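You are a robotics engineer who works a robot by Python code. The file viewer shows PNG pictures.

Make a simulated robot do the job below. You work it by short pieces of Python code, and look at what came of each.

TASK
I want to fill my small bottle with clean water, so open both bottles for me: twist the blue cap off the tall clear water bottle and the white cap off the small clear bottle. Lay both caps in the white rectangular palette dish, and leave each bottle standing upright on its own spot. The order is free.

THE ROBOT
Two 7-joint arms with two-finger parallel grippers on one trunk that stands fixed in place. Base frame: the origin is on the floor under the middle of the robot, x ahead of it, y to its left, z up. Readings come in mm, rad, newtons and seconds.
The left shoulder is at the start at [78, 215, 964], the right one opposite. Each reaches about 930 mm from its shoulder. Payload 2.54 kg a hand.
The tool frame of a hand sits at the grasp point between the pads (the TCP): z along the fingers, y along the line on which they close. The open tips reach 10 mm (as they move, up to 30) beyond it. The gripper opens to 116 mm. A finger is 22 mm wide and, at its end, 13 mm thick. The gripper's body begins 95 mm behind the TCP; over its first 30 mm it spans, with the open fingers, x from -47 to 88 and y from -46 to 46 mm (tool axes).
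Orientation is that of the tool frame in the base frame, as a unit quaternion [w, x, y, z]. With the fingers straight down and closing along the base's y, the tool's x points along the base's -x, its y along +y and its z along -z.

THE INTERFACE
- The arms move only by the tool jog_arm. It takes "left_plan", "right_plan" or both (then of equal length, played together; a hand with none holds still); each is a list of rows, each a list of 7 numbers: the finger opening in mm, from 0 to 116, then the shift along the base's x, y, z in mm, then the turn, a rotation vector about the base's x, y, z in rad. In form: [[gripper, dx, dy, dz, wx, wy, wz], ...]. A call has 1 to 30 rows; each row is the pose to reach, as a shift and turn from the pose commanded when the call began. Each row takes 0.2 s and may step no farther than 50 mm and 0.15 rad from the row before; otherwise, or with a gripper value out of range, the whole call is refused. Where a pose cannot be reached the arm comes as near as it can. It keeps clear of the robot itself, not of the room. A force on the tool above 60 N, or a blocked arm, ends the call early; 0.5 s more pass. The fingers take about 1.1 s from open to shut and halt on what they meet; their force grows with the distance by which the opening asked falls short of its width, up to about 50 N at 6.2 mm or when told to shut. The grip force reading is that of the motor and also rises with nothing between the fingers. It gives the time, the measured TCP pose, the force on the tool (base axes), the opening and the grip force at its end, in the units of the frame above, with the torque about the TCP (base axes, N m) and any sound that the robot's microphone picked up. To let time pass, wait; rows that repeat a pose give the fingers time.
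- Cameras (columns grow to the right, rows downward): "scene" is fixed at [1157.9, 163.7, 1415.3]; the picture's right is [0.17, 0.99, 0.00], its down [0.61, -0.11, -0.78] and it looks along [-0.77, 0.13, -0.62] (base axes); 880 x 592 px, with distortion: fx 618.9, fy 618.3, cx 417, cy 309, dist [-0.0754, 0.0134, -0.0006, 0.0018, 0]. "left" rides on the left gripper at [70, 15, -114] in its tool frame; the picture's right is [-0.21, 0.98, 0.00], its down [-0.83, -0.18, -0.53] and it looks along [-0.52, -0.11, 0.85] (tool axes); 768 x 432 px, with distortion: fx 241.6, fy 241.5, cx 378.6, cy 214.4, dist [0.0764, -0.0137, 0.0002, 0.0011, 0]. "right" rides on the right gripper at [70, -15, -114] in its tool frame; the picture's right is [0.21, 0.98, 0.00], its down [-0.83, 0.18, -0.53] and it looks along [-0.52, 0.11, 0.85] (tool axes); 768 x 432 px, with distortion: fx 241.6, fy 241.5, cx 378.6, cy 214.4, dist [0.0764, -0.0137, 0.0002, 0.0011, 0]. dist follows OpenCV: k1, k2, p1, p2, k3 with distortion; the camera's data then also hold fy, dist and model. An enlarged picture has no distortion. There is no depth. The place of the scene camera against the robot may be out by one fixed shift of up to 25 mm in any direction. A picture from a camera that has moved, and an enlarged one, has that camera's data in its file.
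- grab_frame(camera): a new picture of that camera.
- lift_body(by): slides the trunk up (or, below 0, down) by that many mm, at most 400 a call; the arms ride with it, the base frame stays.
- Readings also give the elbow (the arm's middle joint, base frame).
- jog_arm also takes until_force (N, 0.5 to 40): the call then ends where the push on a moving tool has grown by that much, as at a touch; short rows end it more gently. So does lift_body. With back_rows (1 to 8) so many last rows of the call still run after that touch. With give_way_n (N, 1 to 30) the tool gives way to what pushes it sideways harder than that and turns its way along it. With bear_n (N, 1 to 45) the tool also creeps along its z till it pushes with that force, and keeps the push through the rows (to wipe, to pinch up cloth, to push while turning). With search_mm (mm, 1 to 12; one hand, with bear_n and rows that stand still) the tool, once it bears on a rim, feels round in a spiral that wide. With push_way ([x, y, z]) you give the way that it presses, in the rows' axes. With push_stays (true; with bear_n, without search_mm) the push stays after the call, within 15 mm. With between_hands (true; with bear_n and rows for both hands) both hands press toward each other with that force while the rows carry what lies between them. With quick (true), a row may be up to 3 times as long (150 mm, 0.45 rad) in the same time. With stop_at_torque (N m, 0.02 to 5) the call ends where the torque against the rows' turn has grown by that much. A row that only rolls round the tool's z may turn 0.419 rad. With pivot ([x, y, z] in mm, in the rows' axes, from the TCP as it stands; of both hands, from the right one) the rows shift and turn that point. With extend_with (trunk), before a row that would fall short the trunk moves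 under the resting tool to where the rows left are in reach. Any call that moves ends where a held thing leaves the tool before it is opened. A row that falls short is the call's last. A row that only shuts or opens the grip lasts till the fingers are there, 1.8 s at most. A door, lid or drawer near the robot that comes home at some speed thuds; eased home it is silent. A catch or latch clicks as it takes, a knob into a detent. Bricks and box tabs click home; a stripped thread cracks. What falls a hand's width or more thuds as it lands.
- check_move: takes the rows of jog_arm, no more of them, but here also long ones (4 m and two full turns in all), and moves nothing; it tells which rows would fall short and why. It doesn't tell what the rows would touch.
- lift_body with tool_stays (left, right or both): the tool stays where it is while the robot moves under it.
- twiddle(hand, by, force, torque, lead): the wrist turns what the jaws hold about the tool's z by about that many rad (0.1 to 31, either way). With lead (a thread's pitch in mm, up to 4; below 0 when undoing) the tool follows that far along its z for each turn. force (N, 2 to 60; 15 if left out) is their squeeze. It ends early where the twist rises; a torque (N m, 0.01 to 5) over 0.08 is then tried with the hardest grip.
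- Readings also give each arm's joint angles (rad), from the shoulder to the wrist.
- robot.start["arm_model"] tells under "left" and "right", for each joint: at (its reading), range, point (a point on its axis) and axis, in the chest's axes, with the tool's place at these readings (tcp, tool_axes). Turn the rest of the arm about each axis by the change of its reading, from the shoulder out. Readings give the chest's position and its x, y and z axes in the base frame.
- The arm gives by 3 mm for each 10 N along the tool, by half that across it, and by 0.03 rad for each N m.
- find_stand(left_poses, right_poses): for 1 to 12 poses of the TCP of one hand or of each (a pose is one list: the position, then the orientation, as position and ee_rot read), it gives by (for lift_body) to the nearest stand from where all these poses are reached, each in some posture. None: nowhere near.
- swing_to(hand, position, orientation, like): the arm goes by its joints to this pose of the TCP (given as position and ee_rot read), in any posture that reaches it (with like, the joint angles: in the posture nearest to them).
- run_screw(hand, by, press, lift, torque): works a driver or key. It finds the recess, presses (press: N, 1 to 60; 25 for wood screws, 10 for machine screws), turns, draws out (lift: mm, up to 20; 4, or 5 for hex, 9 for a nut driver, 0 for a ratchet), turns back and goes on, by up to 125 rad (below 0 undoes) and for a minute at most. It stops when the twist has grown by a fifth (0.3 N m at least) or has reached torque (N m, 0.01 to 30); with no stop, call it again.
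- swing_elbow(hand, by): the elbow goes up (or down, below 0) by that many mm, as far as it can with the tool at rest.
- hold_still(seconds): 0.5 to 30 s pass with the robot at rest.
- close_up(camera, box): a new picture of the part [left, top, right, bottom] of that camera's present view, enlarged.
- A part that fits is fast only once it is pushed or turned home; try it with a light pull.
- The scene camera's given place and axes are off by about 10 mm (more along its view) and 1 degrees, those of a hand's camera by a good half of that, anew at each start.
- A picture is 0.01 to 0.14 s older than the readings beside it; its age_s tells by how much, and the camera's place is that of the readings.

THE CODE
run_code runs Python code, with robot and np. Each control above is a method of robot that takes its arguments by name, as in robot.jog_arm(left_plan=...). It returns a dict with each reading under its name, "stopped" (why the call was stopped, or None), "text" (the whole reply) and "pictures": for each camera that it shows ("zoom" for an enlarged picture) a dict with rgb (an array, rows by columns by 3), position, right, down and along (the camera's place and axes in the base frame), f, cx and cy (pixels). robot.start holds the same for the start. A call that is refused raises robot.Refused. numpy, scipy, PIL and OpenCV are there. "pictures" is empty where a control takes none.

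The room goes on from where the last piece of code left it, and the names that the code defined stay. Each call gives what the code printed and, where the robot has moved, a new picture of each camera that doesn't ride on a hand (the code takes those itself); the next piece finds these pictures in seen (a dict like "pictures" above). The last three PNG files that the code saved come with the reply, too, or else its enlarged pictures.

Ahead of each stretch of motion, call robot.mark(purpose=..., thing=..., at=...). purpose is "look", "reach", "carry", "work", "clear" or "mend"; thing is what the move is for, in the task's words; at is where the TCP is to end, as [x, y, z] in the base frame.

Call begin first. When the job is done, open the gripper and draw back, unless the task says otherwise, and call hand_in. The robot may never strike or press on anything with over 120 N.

Request:
begin()

```text
The code runs in /workdir/runs/start0.
time_s: 0.0
left_position: [376.3, 564.7, 1138.5]
left_ee_rot: [-0.001, 0.0, 1.0, 0.001]
left_ft_force: [-0.4, -0.4, -0.9]
left_wrist_torque: [-0.02, -0.01, 0.0]
left_gripper_width: 116.0
left_grasp_force: 0.0
left_joint angles: [2.377, 0.099, 1.347, 1.056, 0.869, 2.011, 1.726]
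left_elbow: [312.5, 268.4, 1213.3]
right_position: [332.2, 12.1, 1166.9]
right_ee_rot: [0.001, 0.0, 1.0, 0.0]
right_ft_force: [0.6, 0.1, 0.2]
right_wrist_torque: [-0.03, 0.03, 0.01]
right_gripper_width: 116.0
right_grasp_force: 0.1
right_joint angles: [2.501, 0.257, -1.41, 1.396, -0.663, 2.011, -1.705]
right_elbow: [277.7, -283.8, 1242.6]
trunk travel left (down, up): [-201.0, 88.0]
chest position: [47.5, -0.2, 963.6]
chest axes: [[1.0, 0.0004, 0.0], [-0.0004, 1.0, 0.0], [0.0, 0.0, 1.0]]
at 0 s; pictures: scene
```

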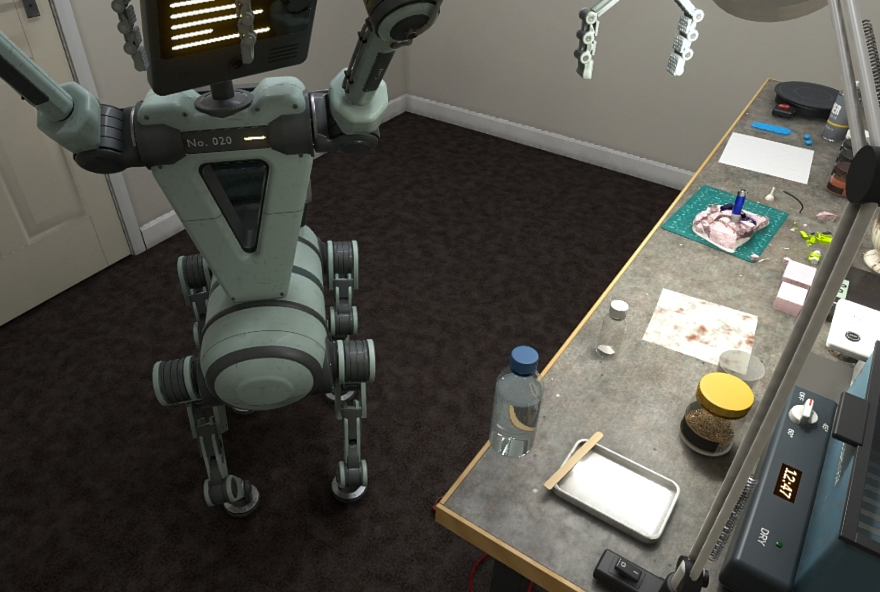

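```python
from PIL import Image
import cv2, json
print({k:v for k,v in robot.start.items() if k not in('pictures','text')})
P=robot.start['pictures']
for k,v in P.items(): print(k,{a:b for a,b in v.items() if a!='rgb'})
def save(p,n): Image.fromarray(p['rgb']).save(n)
L0=robot.grab_frame(camera='left')['pictures']['left']; save(L0,'l.png')
R0=robot.grab_frame(camera='right')['pictures']['right']; save(R0,'r.png')
z=robot.close_up(camera='scene',box=[430,270,790,570]); print(z['text']); Z0=z['pictures']['zoom']; save(Z0,'z.png')
print({a:b for a,b in L0.items() if a!='rgb'});print({a:b for a,b in Z0.items() if a!='rgb'})
```

```text
{'stopped': None, 'time_s': 0.0, 'left_position': [376.3, 564.7, 1138.5], 'left_ee_rot': [-0.001, 0.0, 1.0, 0.001], 'left_ft_force': [-0.4, -0.4, -0.9], 'left_wrist_torque': [-0.02, -0.01, 0.0], 'left_gripper_width': 116.0, 'left_grasp_force': 0.0, 'left_joint angles': [2.377, 0.099, 1.347, 1.056, 0.869, 2.011, 1.726], 'left_elbow': [312.5, 268.4, 1213.3], 'right_position': [332.2, 12.1, 1166.9], 'right_ee_rot': [0.001, 0.0, 1.0, 0.0], 'right_ft_force': [0.6, 0.1, 0.2], 'right_wrist_torque': [-0.03, 0.03, 0.01], 'right_gripper_width': 116.0, 'right_grasp_force': 0.1, 'right_joint angles': [2.501, 0.257, -1.41, 1.396, -0.663, 2.011, -1.705], 'right_elbow': [277.7, -283.8, 1242.6], 'trunk travel left (down, up)': [-201.0, 88.0], 'chest position': [47.5, -0.2, 963.6], 'chest axes': [[1.0, 0.0004, 0.0], [-0.0004, 1.0, 0.0], [0.0, 0.0, 1.0]], 'arm_model': {'left': {'at': [2.37749, 0.10018, 1.34739, 1.05627, 0.8683, 2.00992, 1.72683], 'range': [[-1.15192, 2.96706], [-0.40143, 2.56563], [-2.56563, 2.56563], [0.03491, 2.51327], [-2.86234, 2.86234], [-2.00713, 2.00713], [-3.00197, 3.00197]], 'point': [[30.0, 150.6, 0.0], [30.0, 215.0, 0.0], [102.3, 225.5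, 75.4], [266.4, 269.4, 253.1], [296.0, 358.8, 311.1], [328.6, 565.5, 409.5], [328.6, 565.5, 354.5]], 'axis': [[0.0, -1.0, 0.0], [-0.7219, 0.0, 0.6919], [-0.6885, -0.0999, -0.7183], [-0.6887, -0.2204, 0.6907], [-0.1409, -0.8938, -0.4257], [-0.9878, 0.1557, 0.0002], [0.0001, -0.0006, 1.0]], 'slides': [False, False, False, False, False, False, False], 'tcp': [328.5, 565.6, 174.5], 'tool_axes': [[-1.0, 0.0003, 0.0001], [0.0003, 1.0, 0.0006], [-0.0001, 0.0006, -1.0]]}, 'right': {'at': [2.50193, 0.25639, -1.40953, 1.39626, -0.6627, 2.00992, -1.70501], 'range': [[-1.15192, 2.96706], [-0.40143, 2.56563], [-2.56563, 2.56563], [0.03491, 2.51327], [-2.86234, 2.86234], [-2.00713, 2.00713], [-3.00197, 3.00197]], 'point': [[30.0, -150.6, 0.0], [30.0, -215.0, 0.0], [90.6, -241.6, 81.5], [232.5, -284.7, 277.6], [256.9, -195.5, 338.3], [284.8, 11.7, 437.0], [284.8, 11.9, 382.0]], 'axis': [[0.0, -1.0, 0.0], [0.8023, 0.0, -0.5969], [0.5774, -0.2536, 0.7761], [-0.8162, -0.1554, 0.5565], [0.1205, 0.8962, 0.4269], [-0.9911, 0.1332, 0.0001], [0.0001, 0.0019, -1.0]], 'slides': [False, False, False, False, False, False, False], 'tcp': [284.8, 12.2, 202.0], 'tool_axes': [[-1.0, -0.0006, -0.0001], [-0.0006, 1.0, 0.0019], [0.0001, 0.0019, -1.0]]}}}
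scene {'position': array([1157.9,  163.7, 1415.3]), 'right': array([0.1713, 0.9852, 0.    ]), 'down': array([ 0.6136, -0.1067, -0.7824]), 'along': array([-0.7708,  0.134 , -0.6228]), 'f': 618.9, 'cx': 417.0, 'cy': 309.0, 'fy': 618.3, 'dist': array([-0.0754,  0.0134, -0.0006,  0.0018,  0.    ]), 'model': 'radial', 'age_s': 0.131}
right {'position': array([ 262.6,   -2.5, 1279.9]), 'right': array([-0.2142,  0.9768,  0.0018]), 'down': array([0.8256, 0.1801, 0.5349]), 'along': array([ 0.5221,  0.116 , -0.845 ]), 'f': 241.6, 'cx': 378.6, 'cy': 214.4, 'fy': 241.5, 'dist': array([ 0.0764, -0.0137,  0.0002,  0.0011,  0.    ]), 'model': 'radial', 'age_s': 0.134}
left {'position': array([ 306.4,  579.3, 1252.6]), 'right': array([ 2.147e-01,  9.767e-01, -3.000e-04]), 'down': array([ 0.8257, -0.1813,  0.5341]), 'along': array([ 0.5216, -0.115 , -0.8454]), 'f': 241.6, 'cx': 378.6, 'cy': 214.4, 'fy': 241.5, 'dist': array([ 0.0764, -0.0137,  0.0002,  0.0011,  0.    ]), 'model': 'radial', 'age_s': 0.128}
1.88 times; it has an f, cx and cy of its own
{'position': array([ 306.4,  579.3, 1252.6]), 'right': array([ 2.147e-01,  9.767e-01, -3.000e-04]), 'down': array([ 0.8257, -0.1813,  0.5341]), 'along': array([ 0.5216, -0.115 , -0.8454]), 'f': 241.6, 'cx': 378.6, 'cy': 214.4, 'fy': 241.5, 'dist': array([ 0.0764, -0.0137,  0.0002,  0.0011,  0.    ]), 'model': 'radial', 'age_s': 0.128}
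{'position': array([1157.9,  163.7, 1415.3]), 'right': array([0.1713, 0.9852, 0.    ]), 'down': array([ 0.6136, -0.1067, -0.7824]), 'along': array([-0.7708,  0.134 , -0.6228]), 'f': 1165.1, 'cx': 63.4, 'cy': 75.0, 'age_s': 0.131}
at 0 s; pictures: l.png, r.png, z.png
```

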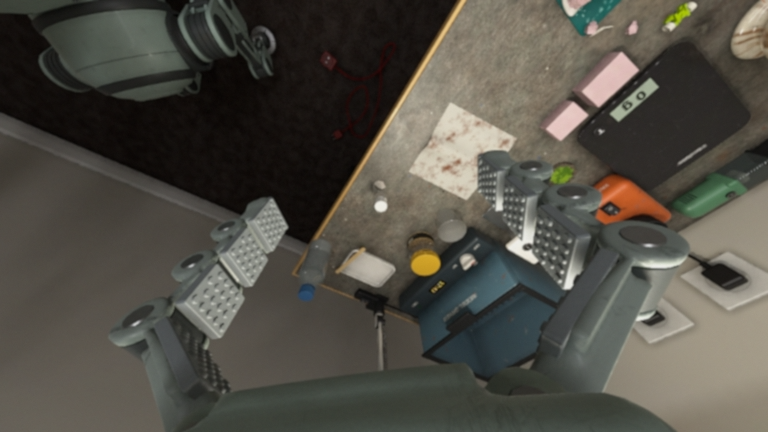

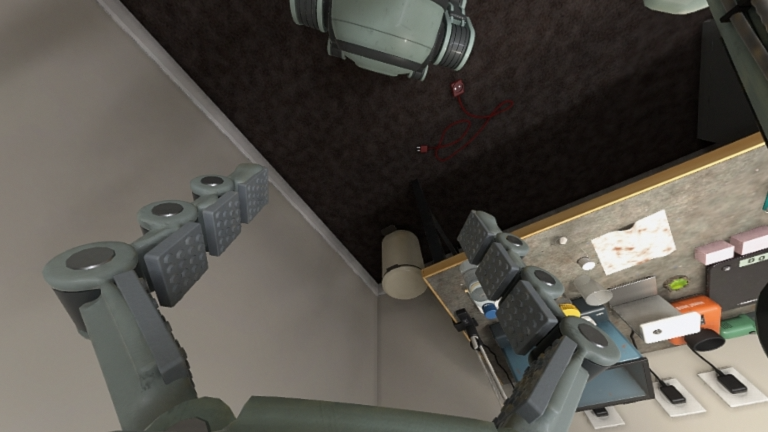

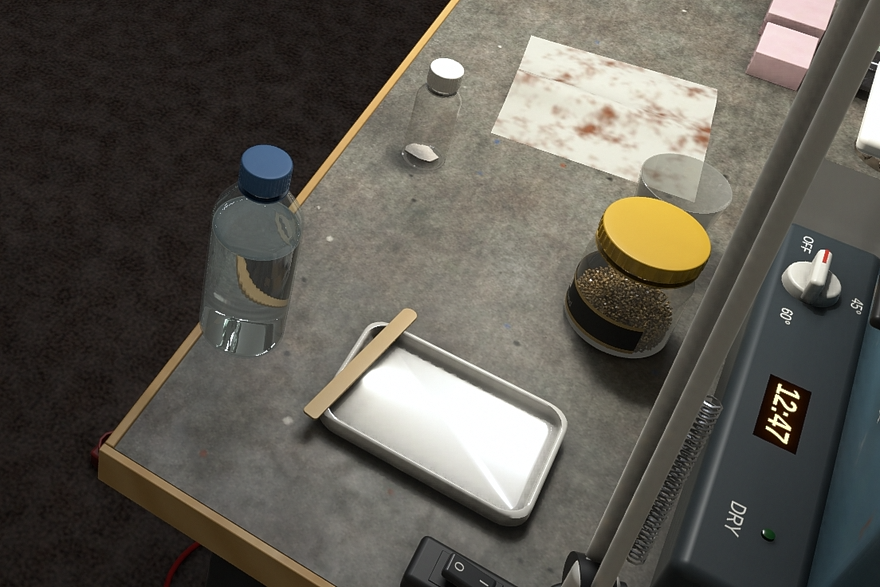

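```python
def cu(cam,box,n):
    p=robot.close_up(camera=cam,box=box)['pictures']['zoom']; save(p,n); return p
ZL=cu('left',[270,160,490,325],'zl.png')
ZA=cu('scene',[440,335,610,470],'za.png')
ZB=cu('scene',[560,285,670,370],'zb.png')
for p in (ZL,ZA,ZB): print(p['rgb'].shape,{a:b for a,b in p.items() if a!='rgb'})
```

```text
(435, 768, 3) {'position': array([ 306.4,  579.3, 1252.6]), 'right': array([ 2.147e-01,  9.767e-01, -3.000e-04]), 'down': array([ 0.8257, -0.1813,  0.5341]), 'along': array([ 0.5216, -0.115 , -0.8454]), 'f': 644.2, 'cx': 380.7, 'cy': 144.4, 'age_s': 0.128}
(587, 880, 3) {'position': array([1157.9,  163.7, 1415.3]), 'right': array([0.1713, 0.9852, 0.    ]), 'down': array([ 0.6136, -0.1067, -0.7824]), 'along': array([-0.7708,  0.134 , -0.6228]), 'f': 2649.0, 'cx': -26.7, 'cy': -111.4, 'age_s': 0.131}
(587, 880, 3) {'position': array([1157.9,  163.7, 1415.3]), 'right': array([0.1713, 0.9852, 0.    ]), 'down': array([ 0.6136, -0.1067, -0.7824]), 'along': array([-0.7708,  0.134 , -0.6228]), 'f': 4215.9, 'cx': -919.7, 'cy': 164.9, 'age_s': 0.131}
at 0 s; pictures: zl.png, za.png, zb.png
```

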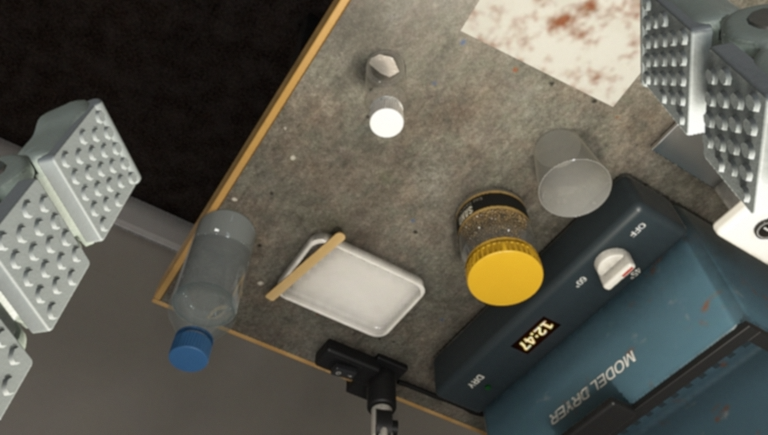

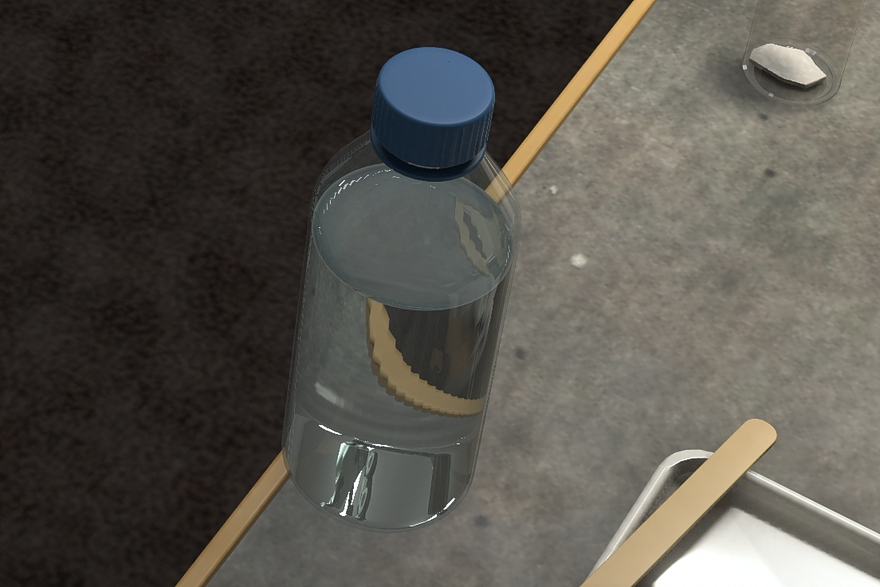

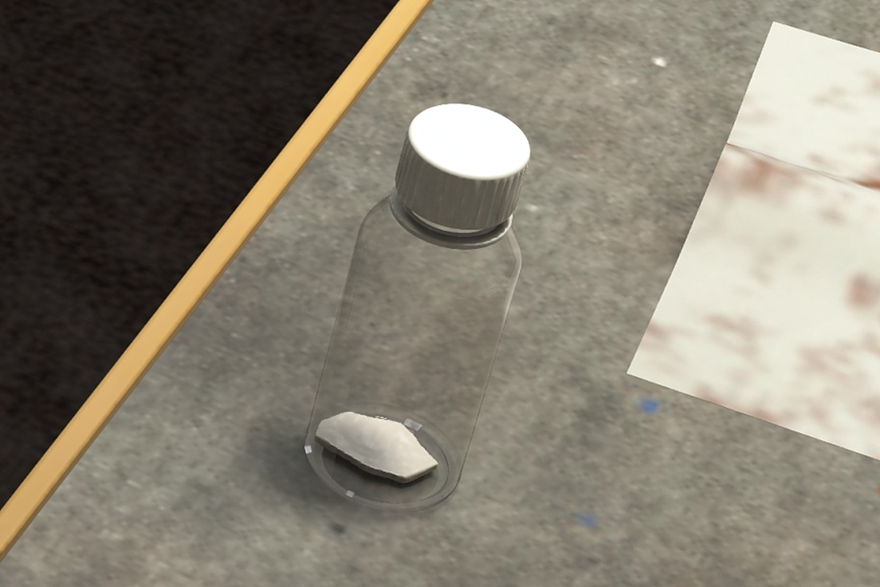

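```python
ZR=cu('right',[410,190,690,350],'zr.png')
def ray(p,u,v):
    f=p['f'];fy=p.get('fy',f)
    if 'dist' in p and p['dist'] is not None:
        K=np.array([[f,0,p['cx']],[0,fy,p['cy']],[0,0,1]])
        x,y=cv2.undistortPoints(np.array([[[u,v]]],float),K,np.array(p['dist']))[0,0]
    else: x=(u-p['cx'])/f;y=(v-p['cy'])/fy
    d=np.array(p['along'])+x*np.array(p['right'])+y*np.array(p['down'])
    return np.array(p['position'],float),d/np.linalg.norm(d)
def tri(*rs):
    A=np.zeros((3,3));b=np.zeros(3)
    for o,d in rs:
        M=np.eye(3)-np.outer(d,d);A+=M;b+=M@o
    X=np.linalg.solve(A,b)
    return X.round(1),[round(float(np.linalg.norm(np.cross(X-o,d))),1) for o,d in rs]
def onz(r,z):
    o,d=r;return (o+d*(z-o[2])/d[2]).round(1)
def proj(p,X):
    X=np.atleast_2d(np.array(X,float))-p['position']
    c=np.stack([X@p['right'],X@p['down'],X@p['along']],1)
    f=p['f'];fy=p.get('fy',f)
    K=np.array([[f,0,p['cx']],[0,fy,p['cy']],[0,0,1]])
    d=np.array(p['dist']) if p.get('dist') is not None else np.zeros(5)
    return cv2.projectPoints(c,np.zeros(3),np.zeros(3),K,d)[0][:,0]
print('blue top',tri(ray(ZA,436,85),ray(ZL,189,357)))
print('white top',tri(ray(ZB,469,141),ray(ZL,386.5,122)))
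print('flake',tri(ray(ZB,377,445),ray(ZL,383,65)))
print('paper corner',tri(ray(ZB,628,373),ray(ZL,461,31)))
print('blue dot',tri(ray(ZB,649,406),ray(ZL,462,45)))
print('table corner',tri(ray(Z0,101,447),ray(ZL,153,301)))
print('stick end',tri(ray(Z0,411,312),ray(ZL,342,235)),tri(ray(Z0,310,414),ray(ZL,268,298)))
print('white dot',tri(ray(Z0,330,238),ray(ZL,293,158)))
print('yellow',tri(ray(Z0,655,234),ray(ZL,505,277)))
```

```text
blue top (array([659.2, 366.5, 932.8]), [10.3, 10.3])
white top (array([529.2, 548.7, 877.1]), [14.7, 14.7])
flake (array([526.7, 547.1, 791.3]), [14.8, 14.8])
paper corner (array([513.2, 612. , 789. ]), [15.4, 15.4])
blue dot (array([524.8, 611.1, 789.4]), [15.5, 15.5])
table corner (array([737.5, 253.1, 778.3]), [8.1, 8.1])
stick end (array([683. , 472.6, 797. ]), [12.9, 12.9]) (array([746.7, 380.1, 794.6]), [12.2, 12.2])
white dot (array([597.4, 449.1, 785.8]), [12.1, 12.1])
yellow (array([704.9, 612. , 865.2]), [16.0, 16.0])
at 0 s; pictures: zr.png
```

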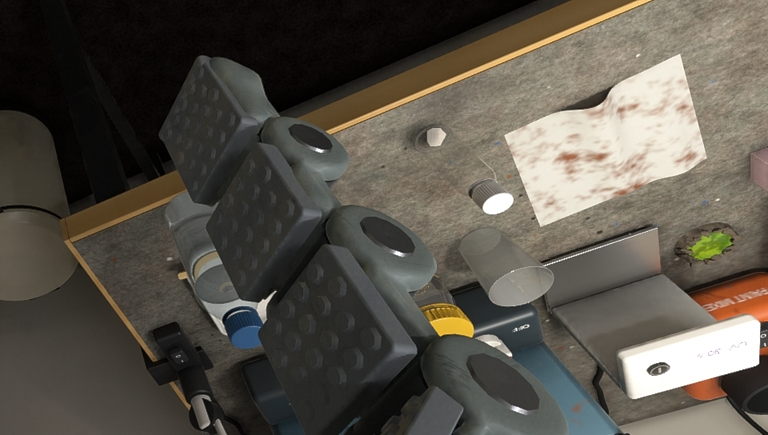

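```python
ZF=cu('scene',[555,0,725,100],'zf.png')
ZG=cu('scene',[105,0,275,100],'zg.png')
ZC=cu('scene',[620,150,880,380],'zc.png')
S0=robot.start['pictures']['scene']
for h in('left','right'):
    p=np.array(robot.start[h+'_position'])
    print(h,proj(ZF if h=='left' else ZG,[p+[0,58,0],p-[0,58,0],p+[0,58,-10],p+[0,-58,-10]]))
print('white top',tri(ray(ZR,498,204),ray(ZL,386.5,122)))
print('flake',tri(ray(ZR,436,136),ray(ZL,383,65)))
print('paper corner',tri(ray(ZR,504,134),ray(ZL,461,31)))
print('paper corner2',tri(ray(ZR,541,226),ray(ZL,613,105)))
print('table corner',tri(ray(ZR,65,241),ray(ZL,153,301)))
```

```text
left [[473.3583945  464.57304134]
 [ 71.09279921 488.99325237]
 [464.78670684 501.26721064]
 [ 65.38926379 526.19318432]]
right [[677.14441181 421.31080216]
 [208.26885333 446.30954826]
 [684.30733477 460.56399432]
 [219.37239558 486.1534886 ]]
white top (array([539.4, 533.2, 866.1]), [10.2, 10.2])
flake (array([534.7, 532. , 781.9]), [10.1, 10.1])
paper corner (array([521.2, 598.1, 777.7]), [10.2, 10.2])
paper corner2 (array([618.7, 715.1, 775.1]), [12.0, 12.0])
table corner (array([749.1, 238.2, 775.2]), [8.5, 8.5])
at 0 s; pictures: zf.png, zg.png, zc.png
```

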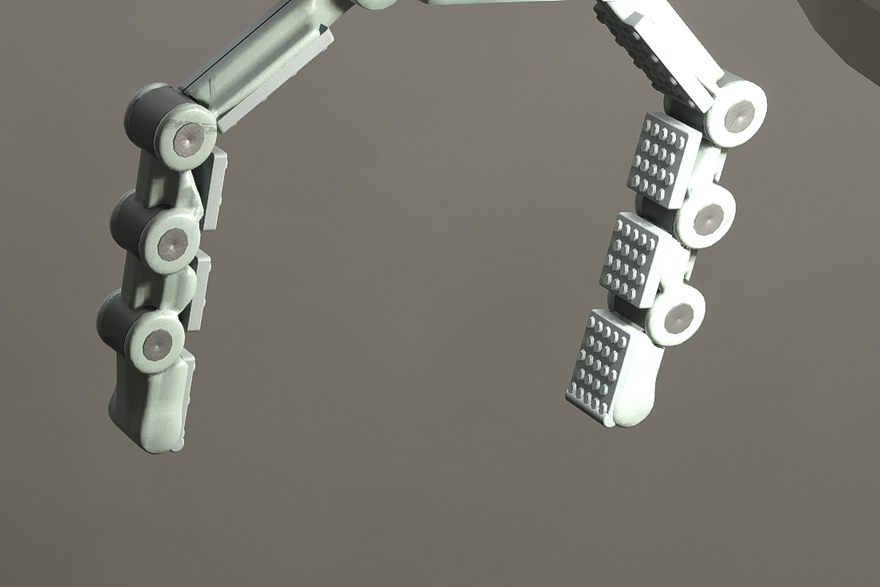

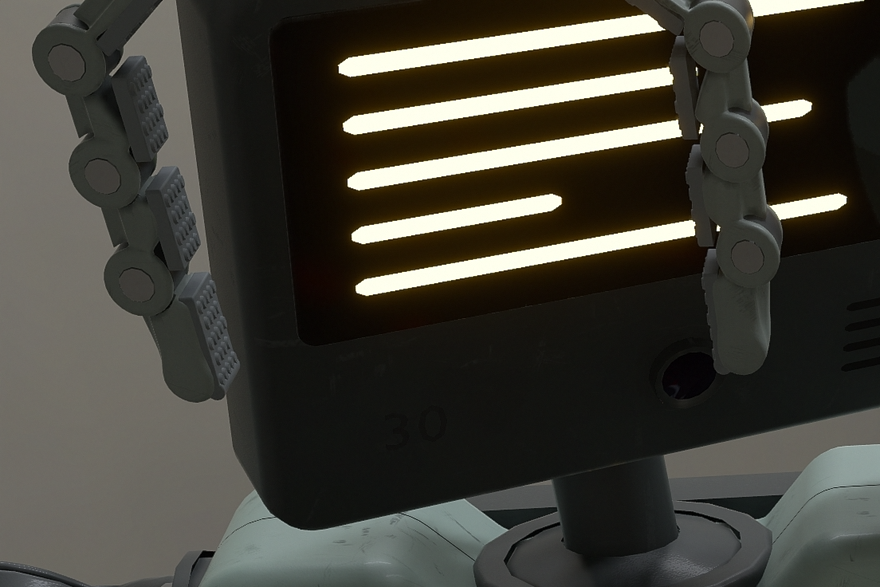

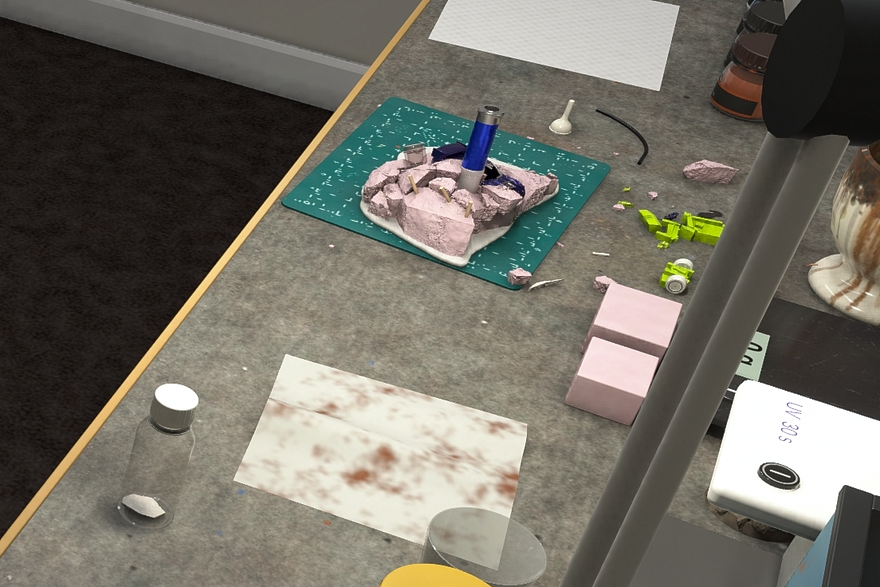

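```python
ZL2=cu('left',[390,20,670,210],'zl2.png')
ZR2=cu('right',[540,150,768,300],'zr2.png')
ZL3=cu('left',[280,225,410,315],'zl3.png')
```

```text
at 0 s; pictures: zl2.png, zr2.png, zl3.png
```

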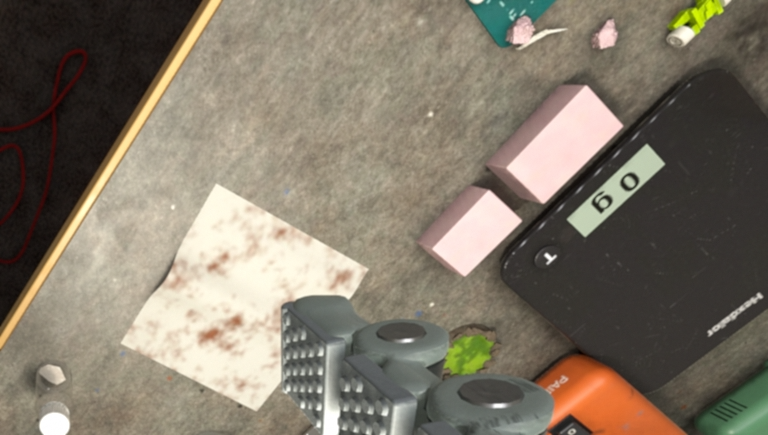

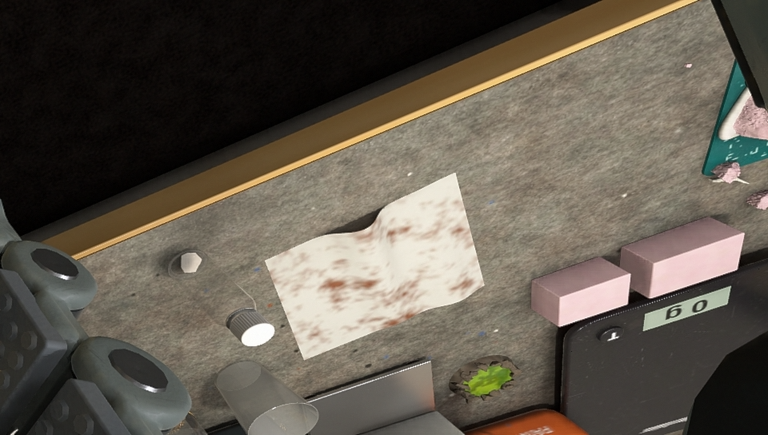

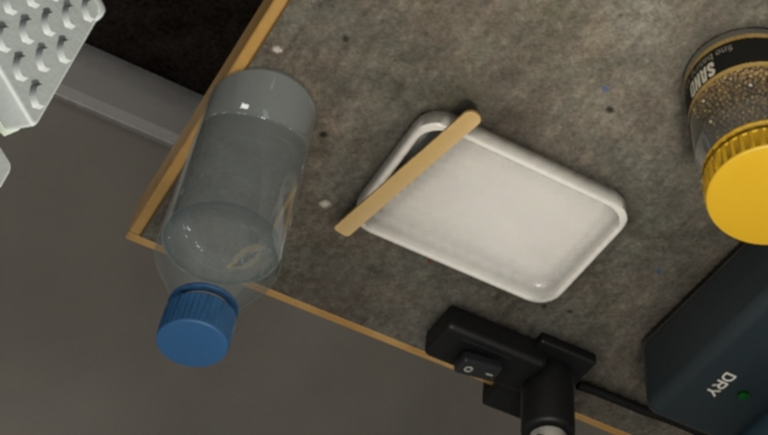

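```python
from scipy.optimize import least_squares
from scipy.spatial.transform import Rotation as Rot
for p in (S0,Z0,ZA,ZB,ZC,ZF,ZG): p['cam']='scene'
for p in (L0,ZL,ZL2,ZL3): p['cam']='left'
for p in (R0,ZR,ZR2): p['cam']='right'
CAL={c:np.zeros(6) for c in('scene','left','right')}
def fix(p,cal=None):
    c=(cal or CAL)[p['cam']]
    M=np.stack([p['right'],p['down'],p['along']],1)
    q=dict(p); q['position']=p['position']+M@c[:3]
    M2=M@Rot.from_rotvec(c[3:]).as_matrix()
    q['right'],q['down'],q['along']=M2.T
    return q
# name: (on table?, observations)
OBS={
'blue':(0,[(ZA,436,85),(ZL3,193,342),(ZR,247,336)]),
'white':(0,[(ZB,469,141),(ZL,386.5,122),(ZR2,258,334.5)]),
'flake':(0,[(ZB,377,445),(ZL,383,65),(ZR2,191,262)]),
'p1':(1,[(ZB,628,373),(ZL2,121,343),(ZR2,265,261)]),
'p2':(1,[(ZC,286,354),(ZL2,217,184),(ZR2,455,173)]),
'p3':(1,[(ZC,527,424),(ZL2,368,269),(ZR2,484,285)]),
'p4':(1,[(ZC,499,570),(ZL2,257,410),(ZR2,304,359)]),
'bdot':(1,[(ZB,649,406),(ZL,462,45),(ZR2,257,268)]),
'wdot1':(1,[(ZC,245,368),(ZL2,173,207),(ZR2,409,174)]),
'wdot2':(1,[(ZC,484,322),(ZL2,430,114),(ZR2,624,195)]),
'wdot3':(1,[(ZA,578,261),(ZL3,277,49)]),
'wdot4':(1,[(Z0,288,421),(ZL3,325,204)]),
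'corner':(1,[(Z0,100,447),(ZL3,127,236),(ZR,65,241)]),
'st1':(0,[(Z0,412,311),(ZL3,477,113)]),
'st2':(0,[(Z0,310,414),(ZL3,340,232)]),
}
lp=np.array(robot.start['left_position']);rp=np.array(robot.start['right_position'])
KN=[(ZF,lp+[11,58,-10],606,426),(ZF,lp+[-11,58,-10],566,398),(ZF,lp+[11,-58,-10],182,449),(ZG,rp+[11,-58,-10],221,399),(ZG,rp+[11,58,-10],716,374)]
def solve():
    names=list(OBS)
    def res(x):
        cal={'scene':x[0:6],'left':x[6:12],'right':x[12:18]};zt=x[18];r=[]
        r+=list(x[0:3]/16)+list(x[3:6]/0.014)
        for k in(6,12): r+=list(x[k:k+3]/4.5)+list(x[k+3:k+6]/0.008)
        for i,n in enumerate(names):
            X=x[19+3*i:22+3*i];t,ob=OBS[n]
            if t: r.append((X[2]-zt)/0.7)
            for p,u,v in ob:
                o,d=ray(fix(p,cal),u,v); r+=list(np.cross(X-o,d)/0.8)
        for p,X,u,v in KN:
            o,d=ray(fix(p,cal),u,v); r+=list(np.cross(X-o,d)/1.5)
        return np.array(r)
    x0=np.r_[np.zeros(18),780,np.concatenate([tri(*[ray(p,u,v) for p,u,v in OBS[n][1]])[0] for n in names])]
    s=least_squares(res,x0,x_scale='jac');x=s.x
    cov=np.linalg.inv(s.jac.T@s.jac);sd=np.sqrt(np.diag(cov))
    CAL.update(scene=x[:6],left=x[6:12],right=x[12:18])
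    print('cost',2*s.cost,'table',x[18].round(1),sd[18].round(1))
    for c in CAL: print(c,CAL[c].round(4))
    out={}
    for i,n in enumerate(names):
        out[n]=x[19+3*i:22+3*i]
        print(n,out[n].round(1),sd[19+3*i:22+3*i].round(1),tri(*[ray(fix(p),u,v) for p,u,v in OBS[n][1]])[1])
    for p,X,u,v in KN:
        o,d=ray(fix(p),u,v);print(round(np.linalg.norm(np.cross(X-o,d)),1),end=' ')
    return out,x[18]
np.set_printoptions(suppress=True,linewidth=150)
PT,ZT=solve()
```

```text
cost 1759.5530824705786 table 809.9 2.7
scene [-6.95    8.3275 37.4071 -0.0017 -0.0103 -0.0078]
left [-6.1214 12.2027 28.639  -0.0456  0.0056  0.0123]
right [14.6112  8.7946 15.0741 -0.0169 -0.0018  0.0015]
blue [681.1 349.4 943.9] [2.2 2.2 2.2] [1.4, 1.8, 1.9]
white [552.1 524.  887.6] [2.6 2.1 2.4] [1.7, 1.6, 1.8]
flake [550.9 522.6 808.3] [2.7 2.1 2.7] [2.2, 1.6, 0.8]
p1 [537.2 582.7 808.6] [2.9 2.3 2.7] [2.1, 1.8, 0.8]
p2 [432.4 665.8 809.9] [3.3 2.6 2.7] [1.1, 1.8, 1.0]
p3 [519.7 775.  809.9] [3.3 3.2 2.8] [0.5, 1.3, 1.0]
p4 [628.4 690.3 808.8] [2.9 2.9 2.8] [1.2, 1.3, 1.8]
bdot [547.2 582.1 808.5] [2.8 2.3 2.7] [1.7, 2.2, 1.1]
wdot1 [440.9 634.4 809.3] [3.2 2.4 2.7] [1.4, 2.1, 1.1]
wdot2 [421.6 805.9 810.5] [3.7 3.3 2.8] [1.8, 1.6, 0.9]
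wdot3 [636.7 398.3 819.9] [2.5 2.1 2.7] [16.7, 16.7]
wdot4 [755.  356.  807.5] [2.3 2.5 2.8] [2.0, 2.0]
corner [753.9 245.1 806.5] [2.3 2.3 2.8] [2.5, 2.4, 0.3]
st1 [699.  452.7 817.7] [2.4 2.4 2.8] [2.3, 2.3]
st2 [761.9 364.5 818.9] [2.3 2.5 2.9] [1.5, 1.5]
2.0 2.2 1.9 1.2 2.1
at 0 s; pictures: none, as the robot has not moved
```

```python
OBS['wdot3']=(1,[(ZA,578,261),(ZL,293,158)])
PT,ZT=solve()
```

```text
cost 27.844396651814566 table 780.5 2.9
scene [-14.1986   2.3594  30.5485  -0.0124  -0.0032  -0.0048]
left [ 2.3454  3.7136  1.0811 -0.0081 -0.0008  0.005 ]
right [ 2.4175 -2.6636 -0.8945  0.0055  0.0054 -0.0096]
blue [670.1 351.1 930. ] [2.3 2.2 2.3] [0.5, 0.0, 0.5]
white [535.6 535.2 868.3] [2.7 2.1 2.5] [0.2, 0.3, 0.4]
flake [532.4 534.4 783.4] [2.9 2.2 2.9] [0.6, 0.7, 0.6]
p1 [517.9 599.4 780.6] [3.  2.4 2.9] [0.3, 0.4, 0.5]
p2 [406.2 689.9 780.8] [3.5 2.7 2.9] [0.3, 0.4, 0.4]
p3 [498.2 806.6 780.5] [3.5 3.4 3. ] [0.2, 0.2, 0.3]
p4 [613.2 714.3 780.1] [3. 3. 3.] [0.0, 0.2, 0.2]
bdot [528.5 598.7 780.6] [3.  2.4 2.9] [0.2, 1.5, 1.6]
wdot1 [415.5 655.8 780.5] [3.4 2.6 2.9] [0.4, 0.3, 0.6]
wdot2 [393.4 842.  780.4] [3.9 3.6 3. ] [0.2, 0.2, 0.1]
wdot3 [604.5 435.7 780.4] [2.6 2.1 2.9] [0.2, 0.2]
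wdot4 [744.2 359.2 780.5] [2.3 2.4 3. ] [0.1, 0.1]
corner [743.3 242.5 780.6] [2.4 2.2 2.9] [0.2, 0.3, 0.2]
st1 [687.  460.7 795.1] [2.4 2.4 3. ] [0.5, 0.5]
st2 [751.6 368.2 796.3] [2.3 2.5 3.1] [0.4, 0.4]
0.3 0.4 0.8 0.7 0.4
at 0 s; pictures: none, as the robot has not moved
```

```python
def overlay(p,circs,n,pts=()):
    im=p['rgb'].copy();q=fix(p);t=np.linspace(0,2*np.pi,60)
    for (x,y,z,r) in circs:
        uv=proj(q,np.stack([x+r*np.cos(t),y+r*np.sin(t),z+0*t],1))
        cv2.polylines(im,[(uv*16).astype(np.int32)],True,(255,0,0),1,cv2.LINE_AA,4)
    for X in pts:
        u,v=proj(q,X)[0];cv2.circle(im,(int(u),int(v)),3,(0,255,0),-1)
    Image.fromarray(im).save(n)
B=PT['blue'];W=PT['white']
overlay(ZA,[(B[0],B[1],930,15.3),(B[0],B[1],914,15.3),(B[0],B[1],781,29),(B[0],B[1],880,29)],'a.png')
overlay(ZB,[(W[0],W[1],868.3,12.5),(W[0],W[1],854,12.5),(W[0],W[1],781,17),(W[0],W[1],840,17)],'b.png')
z=fix(Z0)
print('dish rim',[onz(ray(z,u,v),793) for u,v in[(375,318),(570,412),(522,527),(314,412)]])
zl=fix(ZL3)
print('dish rim',[onz(ray(zl,u,v),793) for u,v in[(425,107),(634,203),(548,308),(350,222)]])
print('yellow',tri(ray(z,655,234),ray(fix(ZL),505,277)))
print('cup',tri(ray(fix(ZR),521,286),ray(fix(ZL),575,187),ray(z,686,184)))
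print('switch',tri(ray(z,460,566),ray(zl,468,369)))
save(robot.close_up(camera='scene',box=[560,0,880,592])['pictures']['zoom'],'c.png')
```

```text
dish rim [array([686.8, 435.3, 793. ]), array([774.1, 524.9, 793. ]), array([839. , 461.6, 793. ]), array([748.7, 372.5, 793. ])]
dish rim [array([679.3, 435.9, 793. ]), array([768.6, 526.9, 793. ]), array([839.6, 463.8, 793. ]), array([748.5, 374. , 793. ])]
yellow (array([705.4, 597.9, 863.6]), [0.6, 0.6])
cup (array([645.6, 665.7, 838.6]), [1.2, 0.5, 1.1])
switch (array([861.9, 411.2, 808.9]), [0.1, 0.1])
at 0 s; pictures: a.png, b.png, c.png
```

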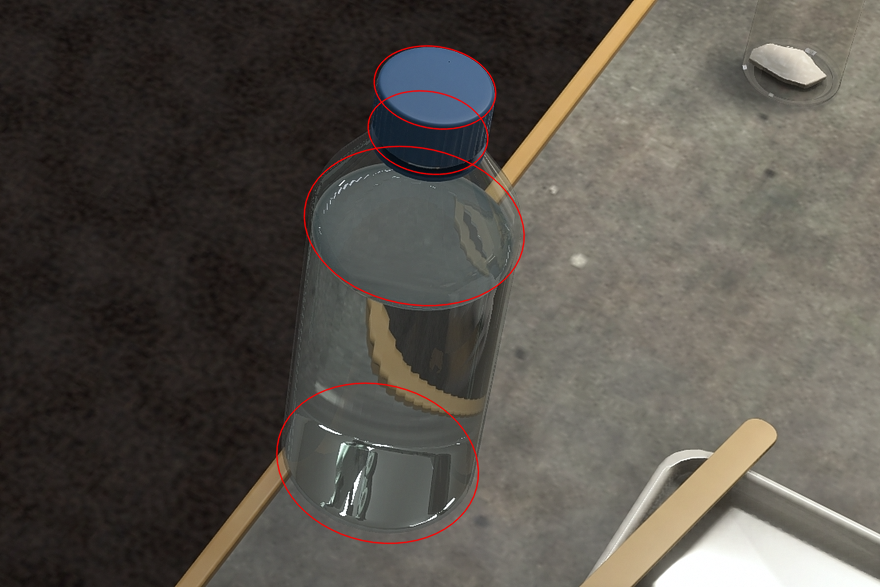

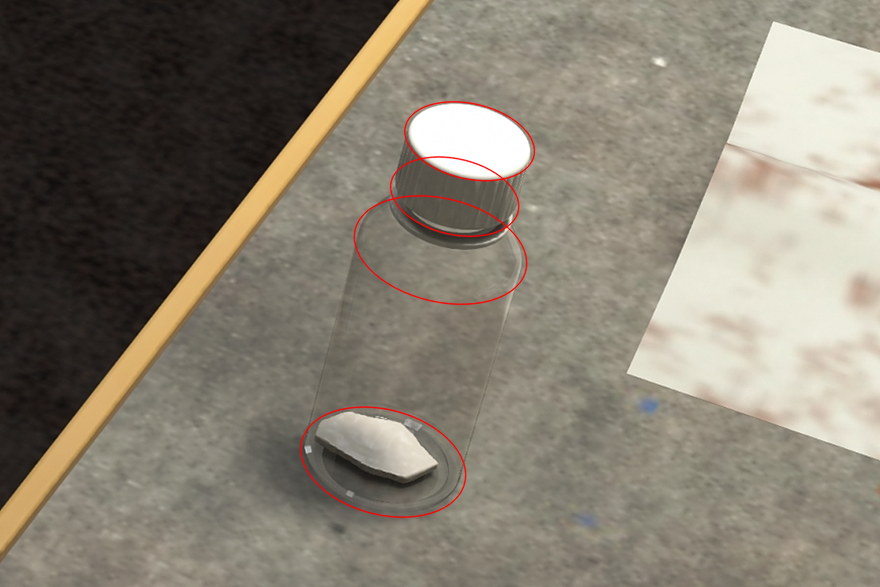

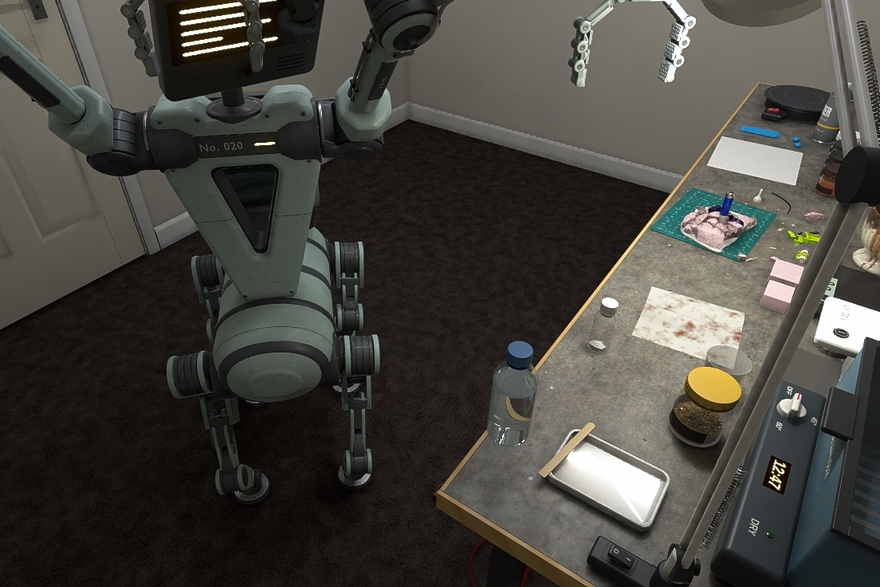

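```python
s=fix(S0);l=fix(L0);r=fix(R0)
e1=onz(ray(s,436,508),780.5);e2=onz(ray(s,768,80),780.5);ed=(e2-e1)/np.linalg.norm(e2-e1);en=np.array([ed[1],-ed[0],0]);print(e1,e2,en,(B-e1)@en,(W-e1)@en)
# lamp lower arm: planes
def plane(p,a,b):
    o,d1=ray(p,*a);_,d2=ray(p,*b);n=np.cross(d1,d2);return o,n/np.linalg.norm(n)
def hit(rr,pl):
    o,d=rr;return (o+d*((pl[0]-o)@pl[1])/(d@pl[1])).round()
for pl in (plane(l,(379,322),(382,370)),plane(r,(474,342),(504,402))):
    print('lamp',hit(ray(s,688,570),pl),hit(ray(s,868,175),pl))
for uv in[(770,20),(715,0),(835,0)]:
    o,d=ray(s,*uv);print(uv,[(o+d*t).round() for t in(400,500,600,700,800)])
def Q(M): 
    q=Rot.from_matrix(M).as_quat();return [q[3],q[0],q[1],q[2]]
def Mq(q): return Rot.from_quat([q[1],q[2],q[3],q[0]]).as_matrix()
def side(az,pit):
    az,pit=np.radians([az,pit]);z=np.array([np.cos(az)*np.cos(pit),np.sin(az)*np.cos(pit),-np.sin(pit)])
    y=np.array([np.sin(az),-np.cos(az),0]);return np.stack([np.cross(y,z),y,z],1)
def down(yaw): return Rot.from_rotvec([0,0,yaw]).as_matrix()@np.diag([-1.,1,-1])
print(side(55,10))
print(robot.find_stand(left_poses=[[536,535,886]+Q(down(0)),[670,351,947]+Q(down(0)),[670,351,990]+Q(down(0))],right_poses=[[527,523,815]+Q(side(55,10)),[661,342,835]+Q(side(45,10))])['text'])
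```

```text
[747.1 241.3 780.5] [-522.4 1517.3  780.5] [0.70891009 0.70529887 0.        ] 22.824680257312114 57.35411569197605
lamp [898. 450. 850.] [ 851.  480. 1229.]
lamp [902. 446. 859.] [ 858.  472. 1233.]
(770, 20) [array([ 826.,  396., 1313.]), array([ 749.,  456., 1293.]), array([ 672.,  517., 1273.]), array([ 595.,  578., 1252.]), array([ 518.,  638., 1232.])]
(715, 0) [array([ 807.,  372., 1319.]), array([ 726.,  427., 1300.]), array([ 644.,  482., 1281.]), array([ 562.,  537., 1263.]), array([ 481.,  591., 1244.])]
(835, 0) [array([ 841.,  418., 1327.]), array([ 768.,  484., 1310.]), array([ 695.,  551., 1293.]), array([ 622.,  617., 1276.]), array([ 549.,  683., 1259.])]
[[ 0.0996005   0.81915204  0.56486252]
 [ 0.14224426 -0.57357644  0.80670728]
 [ 0.98480775  0.         -0.17364818]]
by: None
at 0 s; pictures: scene
```

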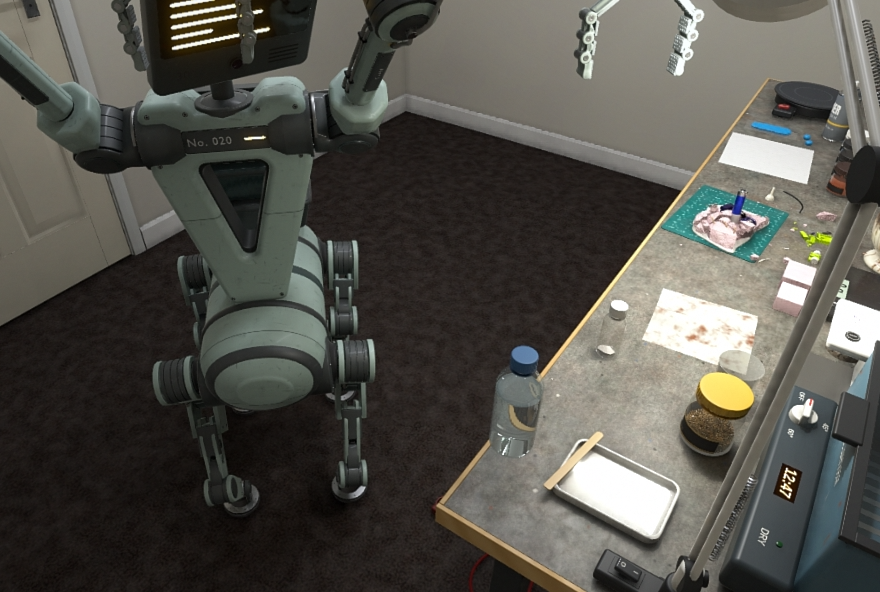

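```python
def fs(**k):
    r=robot.find_stand(**k);return r.get('by')
for p in ([536,535,886],[670,351,947],[670,351,990]): print(p,fs(left_poses=[p+Q(down(0))]))
FL=np.diag([-1.,-1,1])
for nm,c,zz,azs in(('small',W,815,(45,58,70,85)),('blue',B,835,(30,45,60,80))):
  for az in azs:
    for pit in(0,15):
        M=side(az,pit);p=np.array([c[0],c[1],zz])-15*M[:,2]
        print(nm,az,pit,fs(right_poses=[list(p)+Q(M)]),fs(right_poses=[list(p)+Q(M@FL)]))
```

```text
[536, 535, 886] 0.0
[670, 351, 947] 0.0
[670, 351, 990] None
small 45 0 None None
small 45 15 None None
small 58 0 None None
small 58 15 None None
small 70 0 None None
small 70 15 None None
small 85 0 None None
small 85 15 None None
blue 30 0 -100.0 -100.0
blue 30 15 0.0 0.0
blue 45 0 -100.0 -100.0
blue 45 15 0.0 0.0
blue 60 0 -100.0 -100.0
blue 60 15 0.0 0.0
blue 80 0 -100.0 -100.0
blue 80 15 0.0 0.0
at 0 s; pictures: scene
```

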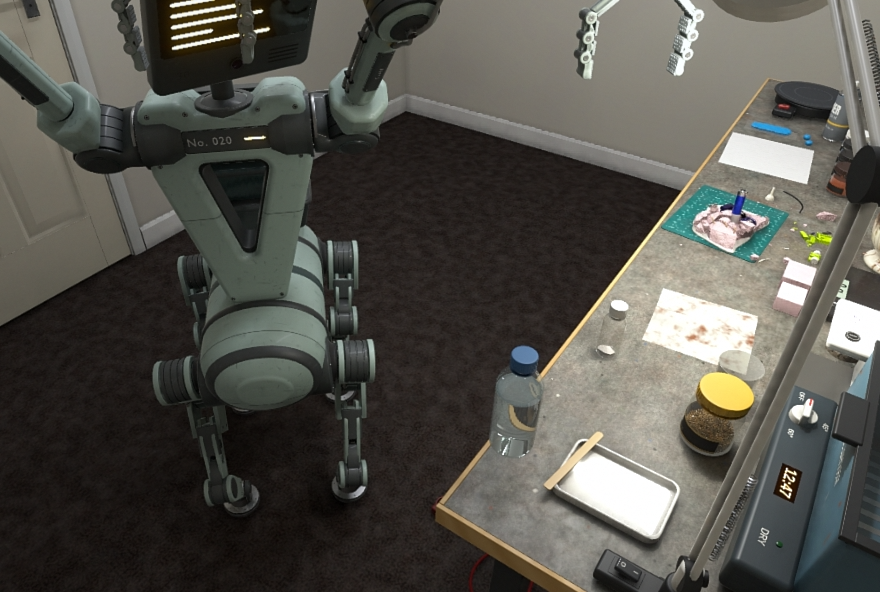

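```python
ZH=cu('scene',[690,0,880,126],'zh.png');ZH['cam']='scene'
ZI=cu('scene',[690,100,880,300],'zi.png');ZI['cam']='scene'
ZJ=cu('scene',[560,420,820,592],'zj.png');ZJ['cam']='scene'
for p in(ZH,ZI,ZJ):print(p['f'],p['cx'],p['cy'])
```

```text
2591.1 -1163.9 1367.2
1731.9 -495.8 612.0
1964.7 -456.0 -354.9
at 0 s; pictures: zh.png, zi.png, zj.png
```

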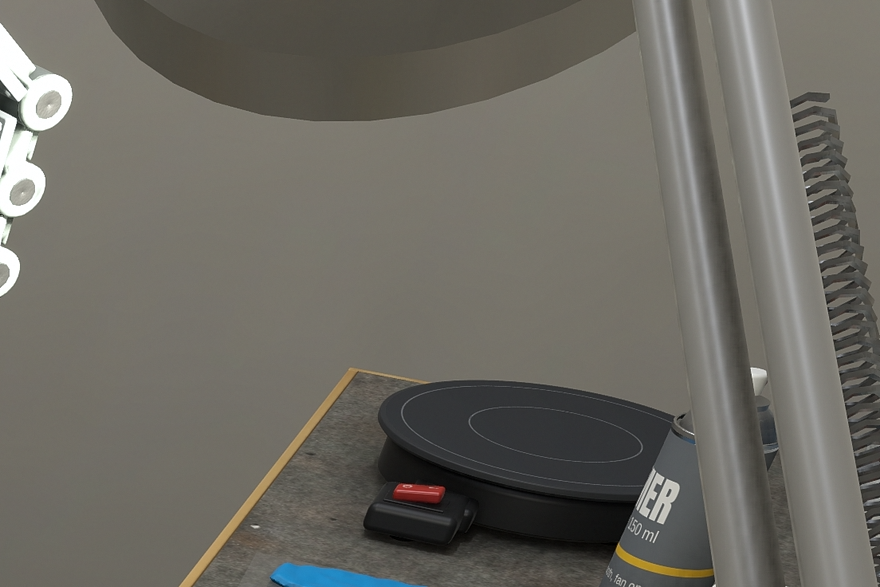

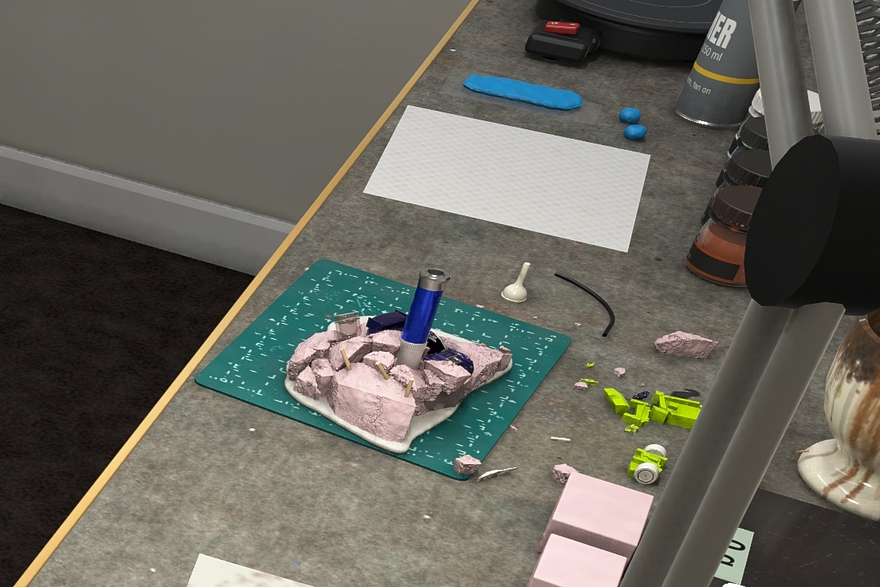

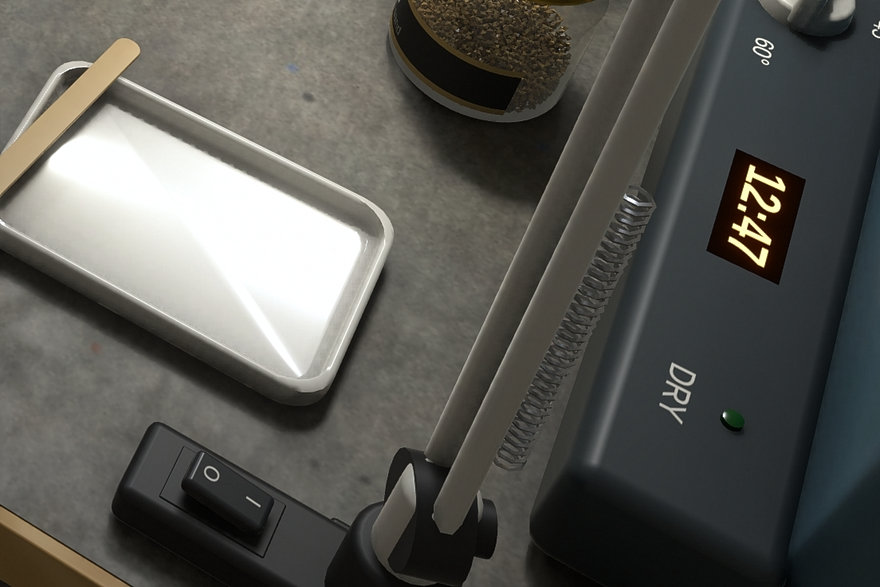

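```python
for H in ([580,450,835],[585,440,840],[570,430,840],[560,460,840],[550,420,850]):
    out=[]
    for az in (55,65,75):
        for pit in (5,15):
            M=side(az,pit);p=np.array(H)-15*M[:,2]
            out.append((az,pit,fs(right_poses=[list(p)+Q(M)])))
    print(H,out)
ST=dict(robot.start)
CMD={h:[np.array(ST[h+'_position'],float),Mq(ST[h+'_ee_rot']),116.] for h in('left','right')}
def row(h,g,p,M): return [float(g)]+list(map(float,np.array(p)-CMD[h][0]))+list(map(float,Rot.from_matrix(M@CMD[h][1].T).as_rotvec()))
M=side(68,12);p=np.array([580,445,838])-15*M[:,2]
r=robot.check_move(right_plan=[row('right',80,p-100*M[:,2],M),row('right',80,p,M)]);print(r)
```

```text
[580, 450, 835] [(55, 5, -100.0), (55, 15, 0.0), (65, 5, -100.0), (65, 15, 0.0), (75, 5, -100.0), (75, 15, 0.0)]
[585, 440, 840] [(55, 5, -100.0), (55, 15, 0.0), (65, 5, -100.0), (65, 15, 0.0), (75, 5, -100.0), (75, 15, 0.0)]
[570, 430, 840] [(55, 5, -100.0), (55, 15, 0.0), (65, 5, -100.0), (65, 15, 0.0), (75, 5, -100.0), (75, 15, 0.0)]
[560, 460, 840] [(55, 5, -100.0), (55, 15, 0.0), (65, 5, -100.0), (65, 15, 0.0), (75, 5, -100.0), (75, 15, 0.0)]
[550, 420, 850] [(55, 5, 0.0), (55, 15, 0.0), (65, 5, 0.0), (65, 15, 0.0), (75, 5, -100.0), (75, 15, 0.0)]
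{'stopped': None, 'text': 'every row is in reach', 'every row is in reach': '', 'pictures': {}}
at 0 s; pictures: scene
```

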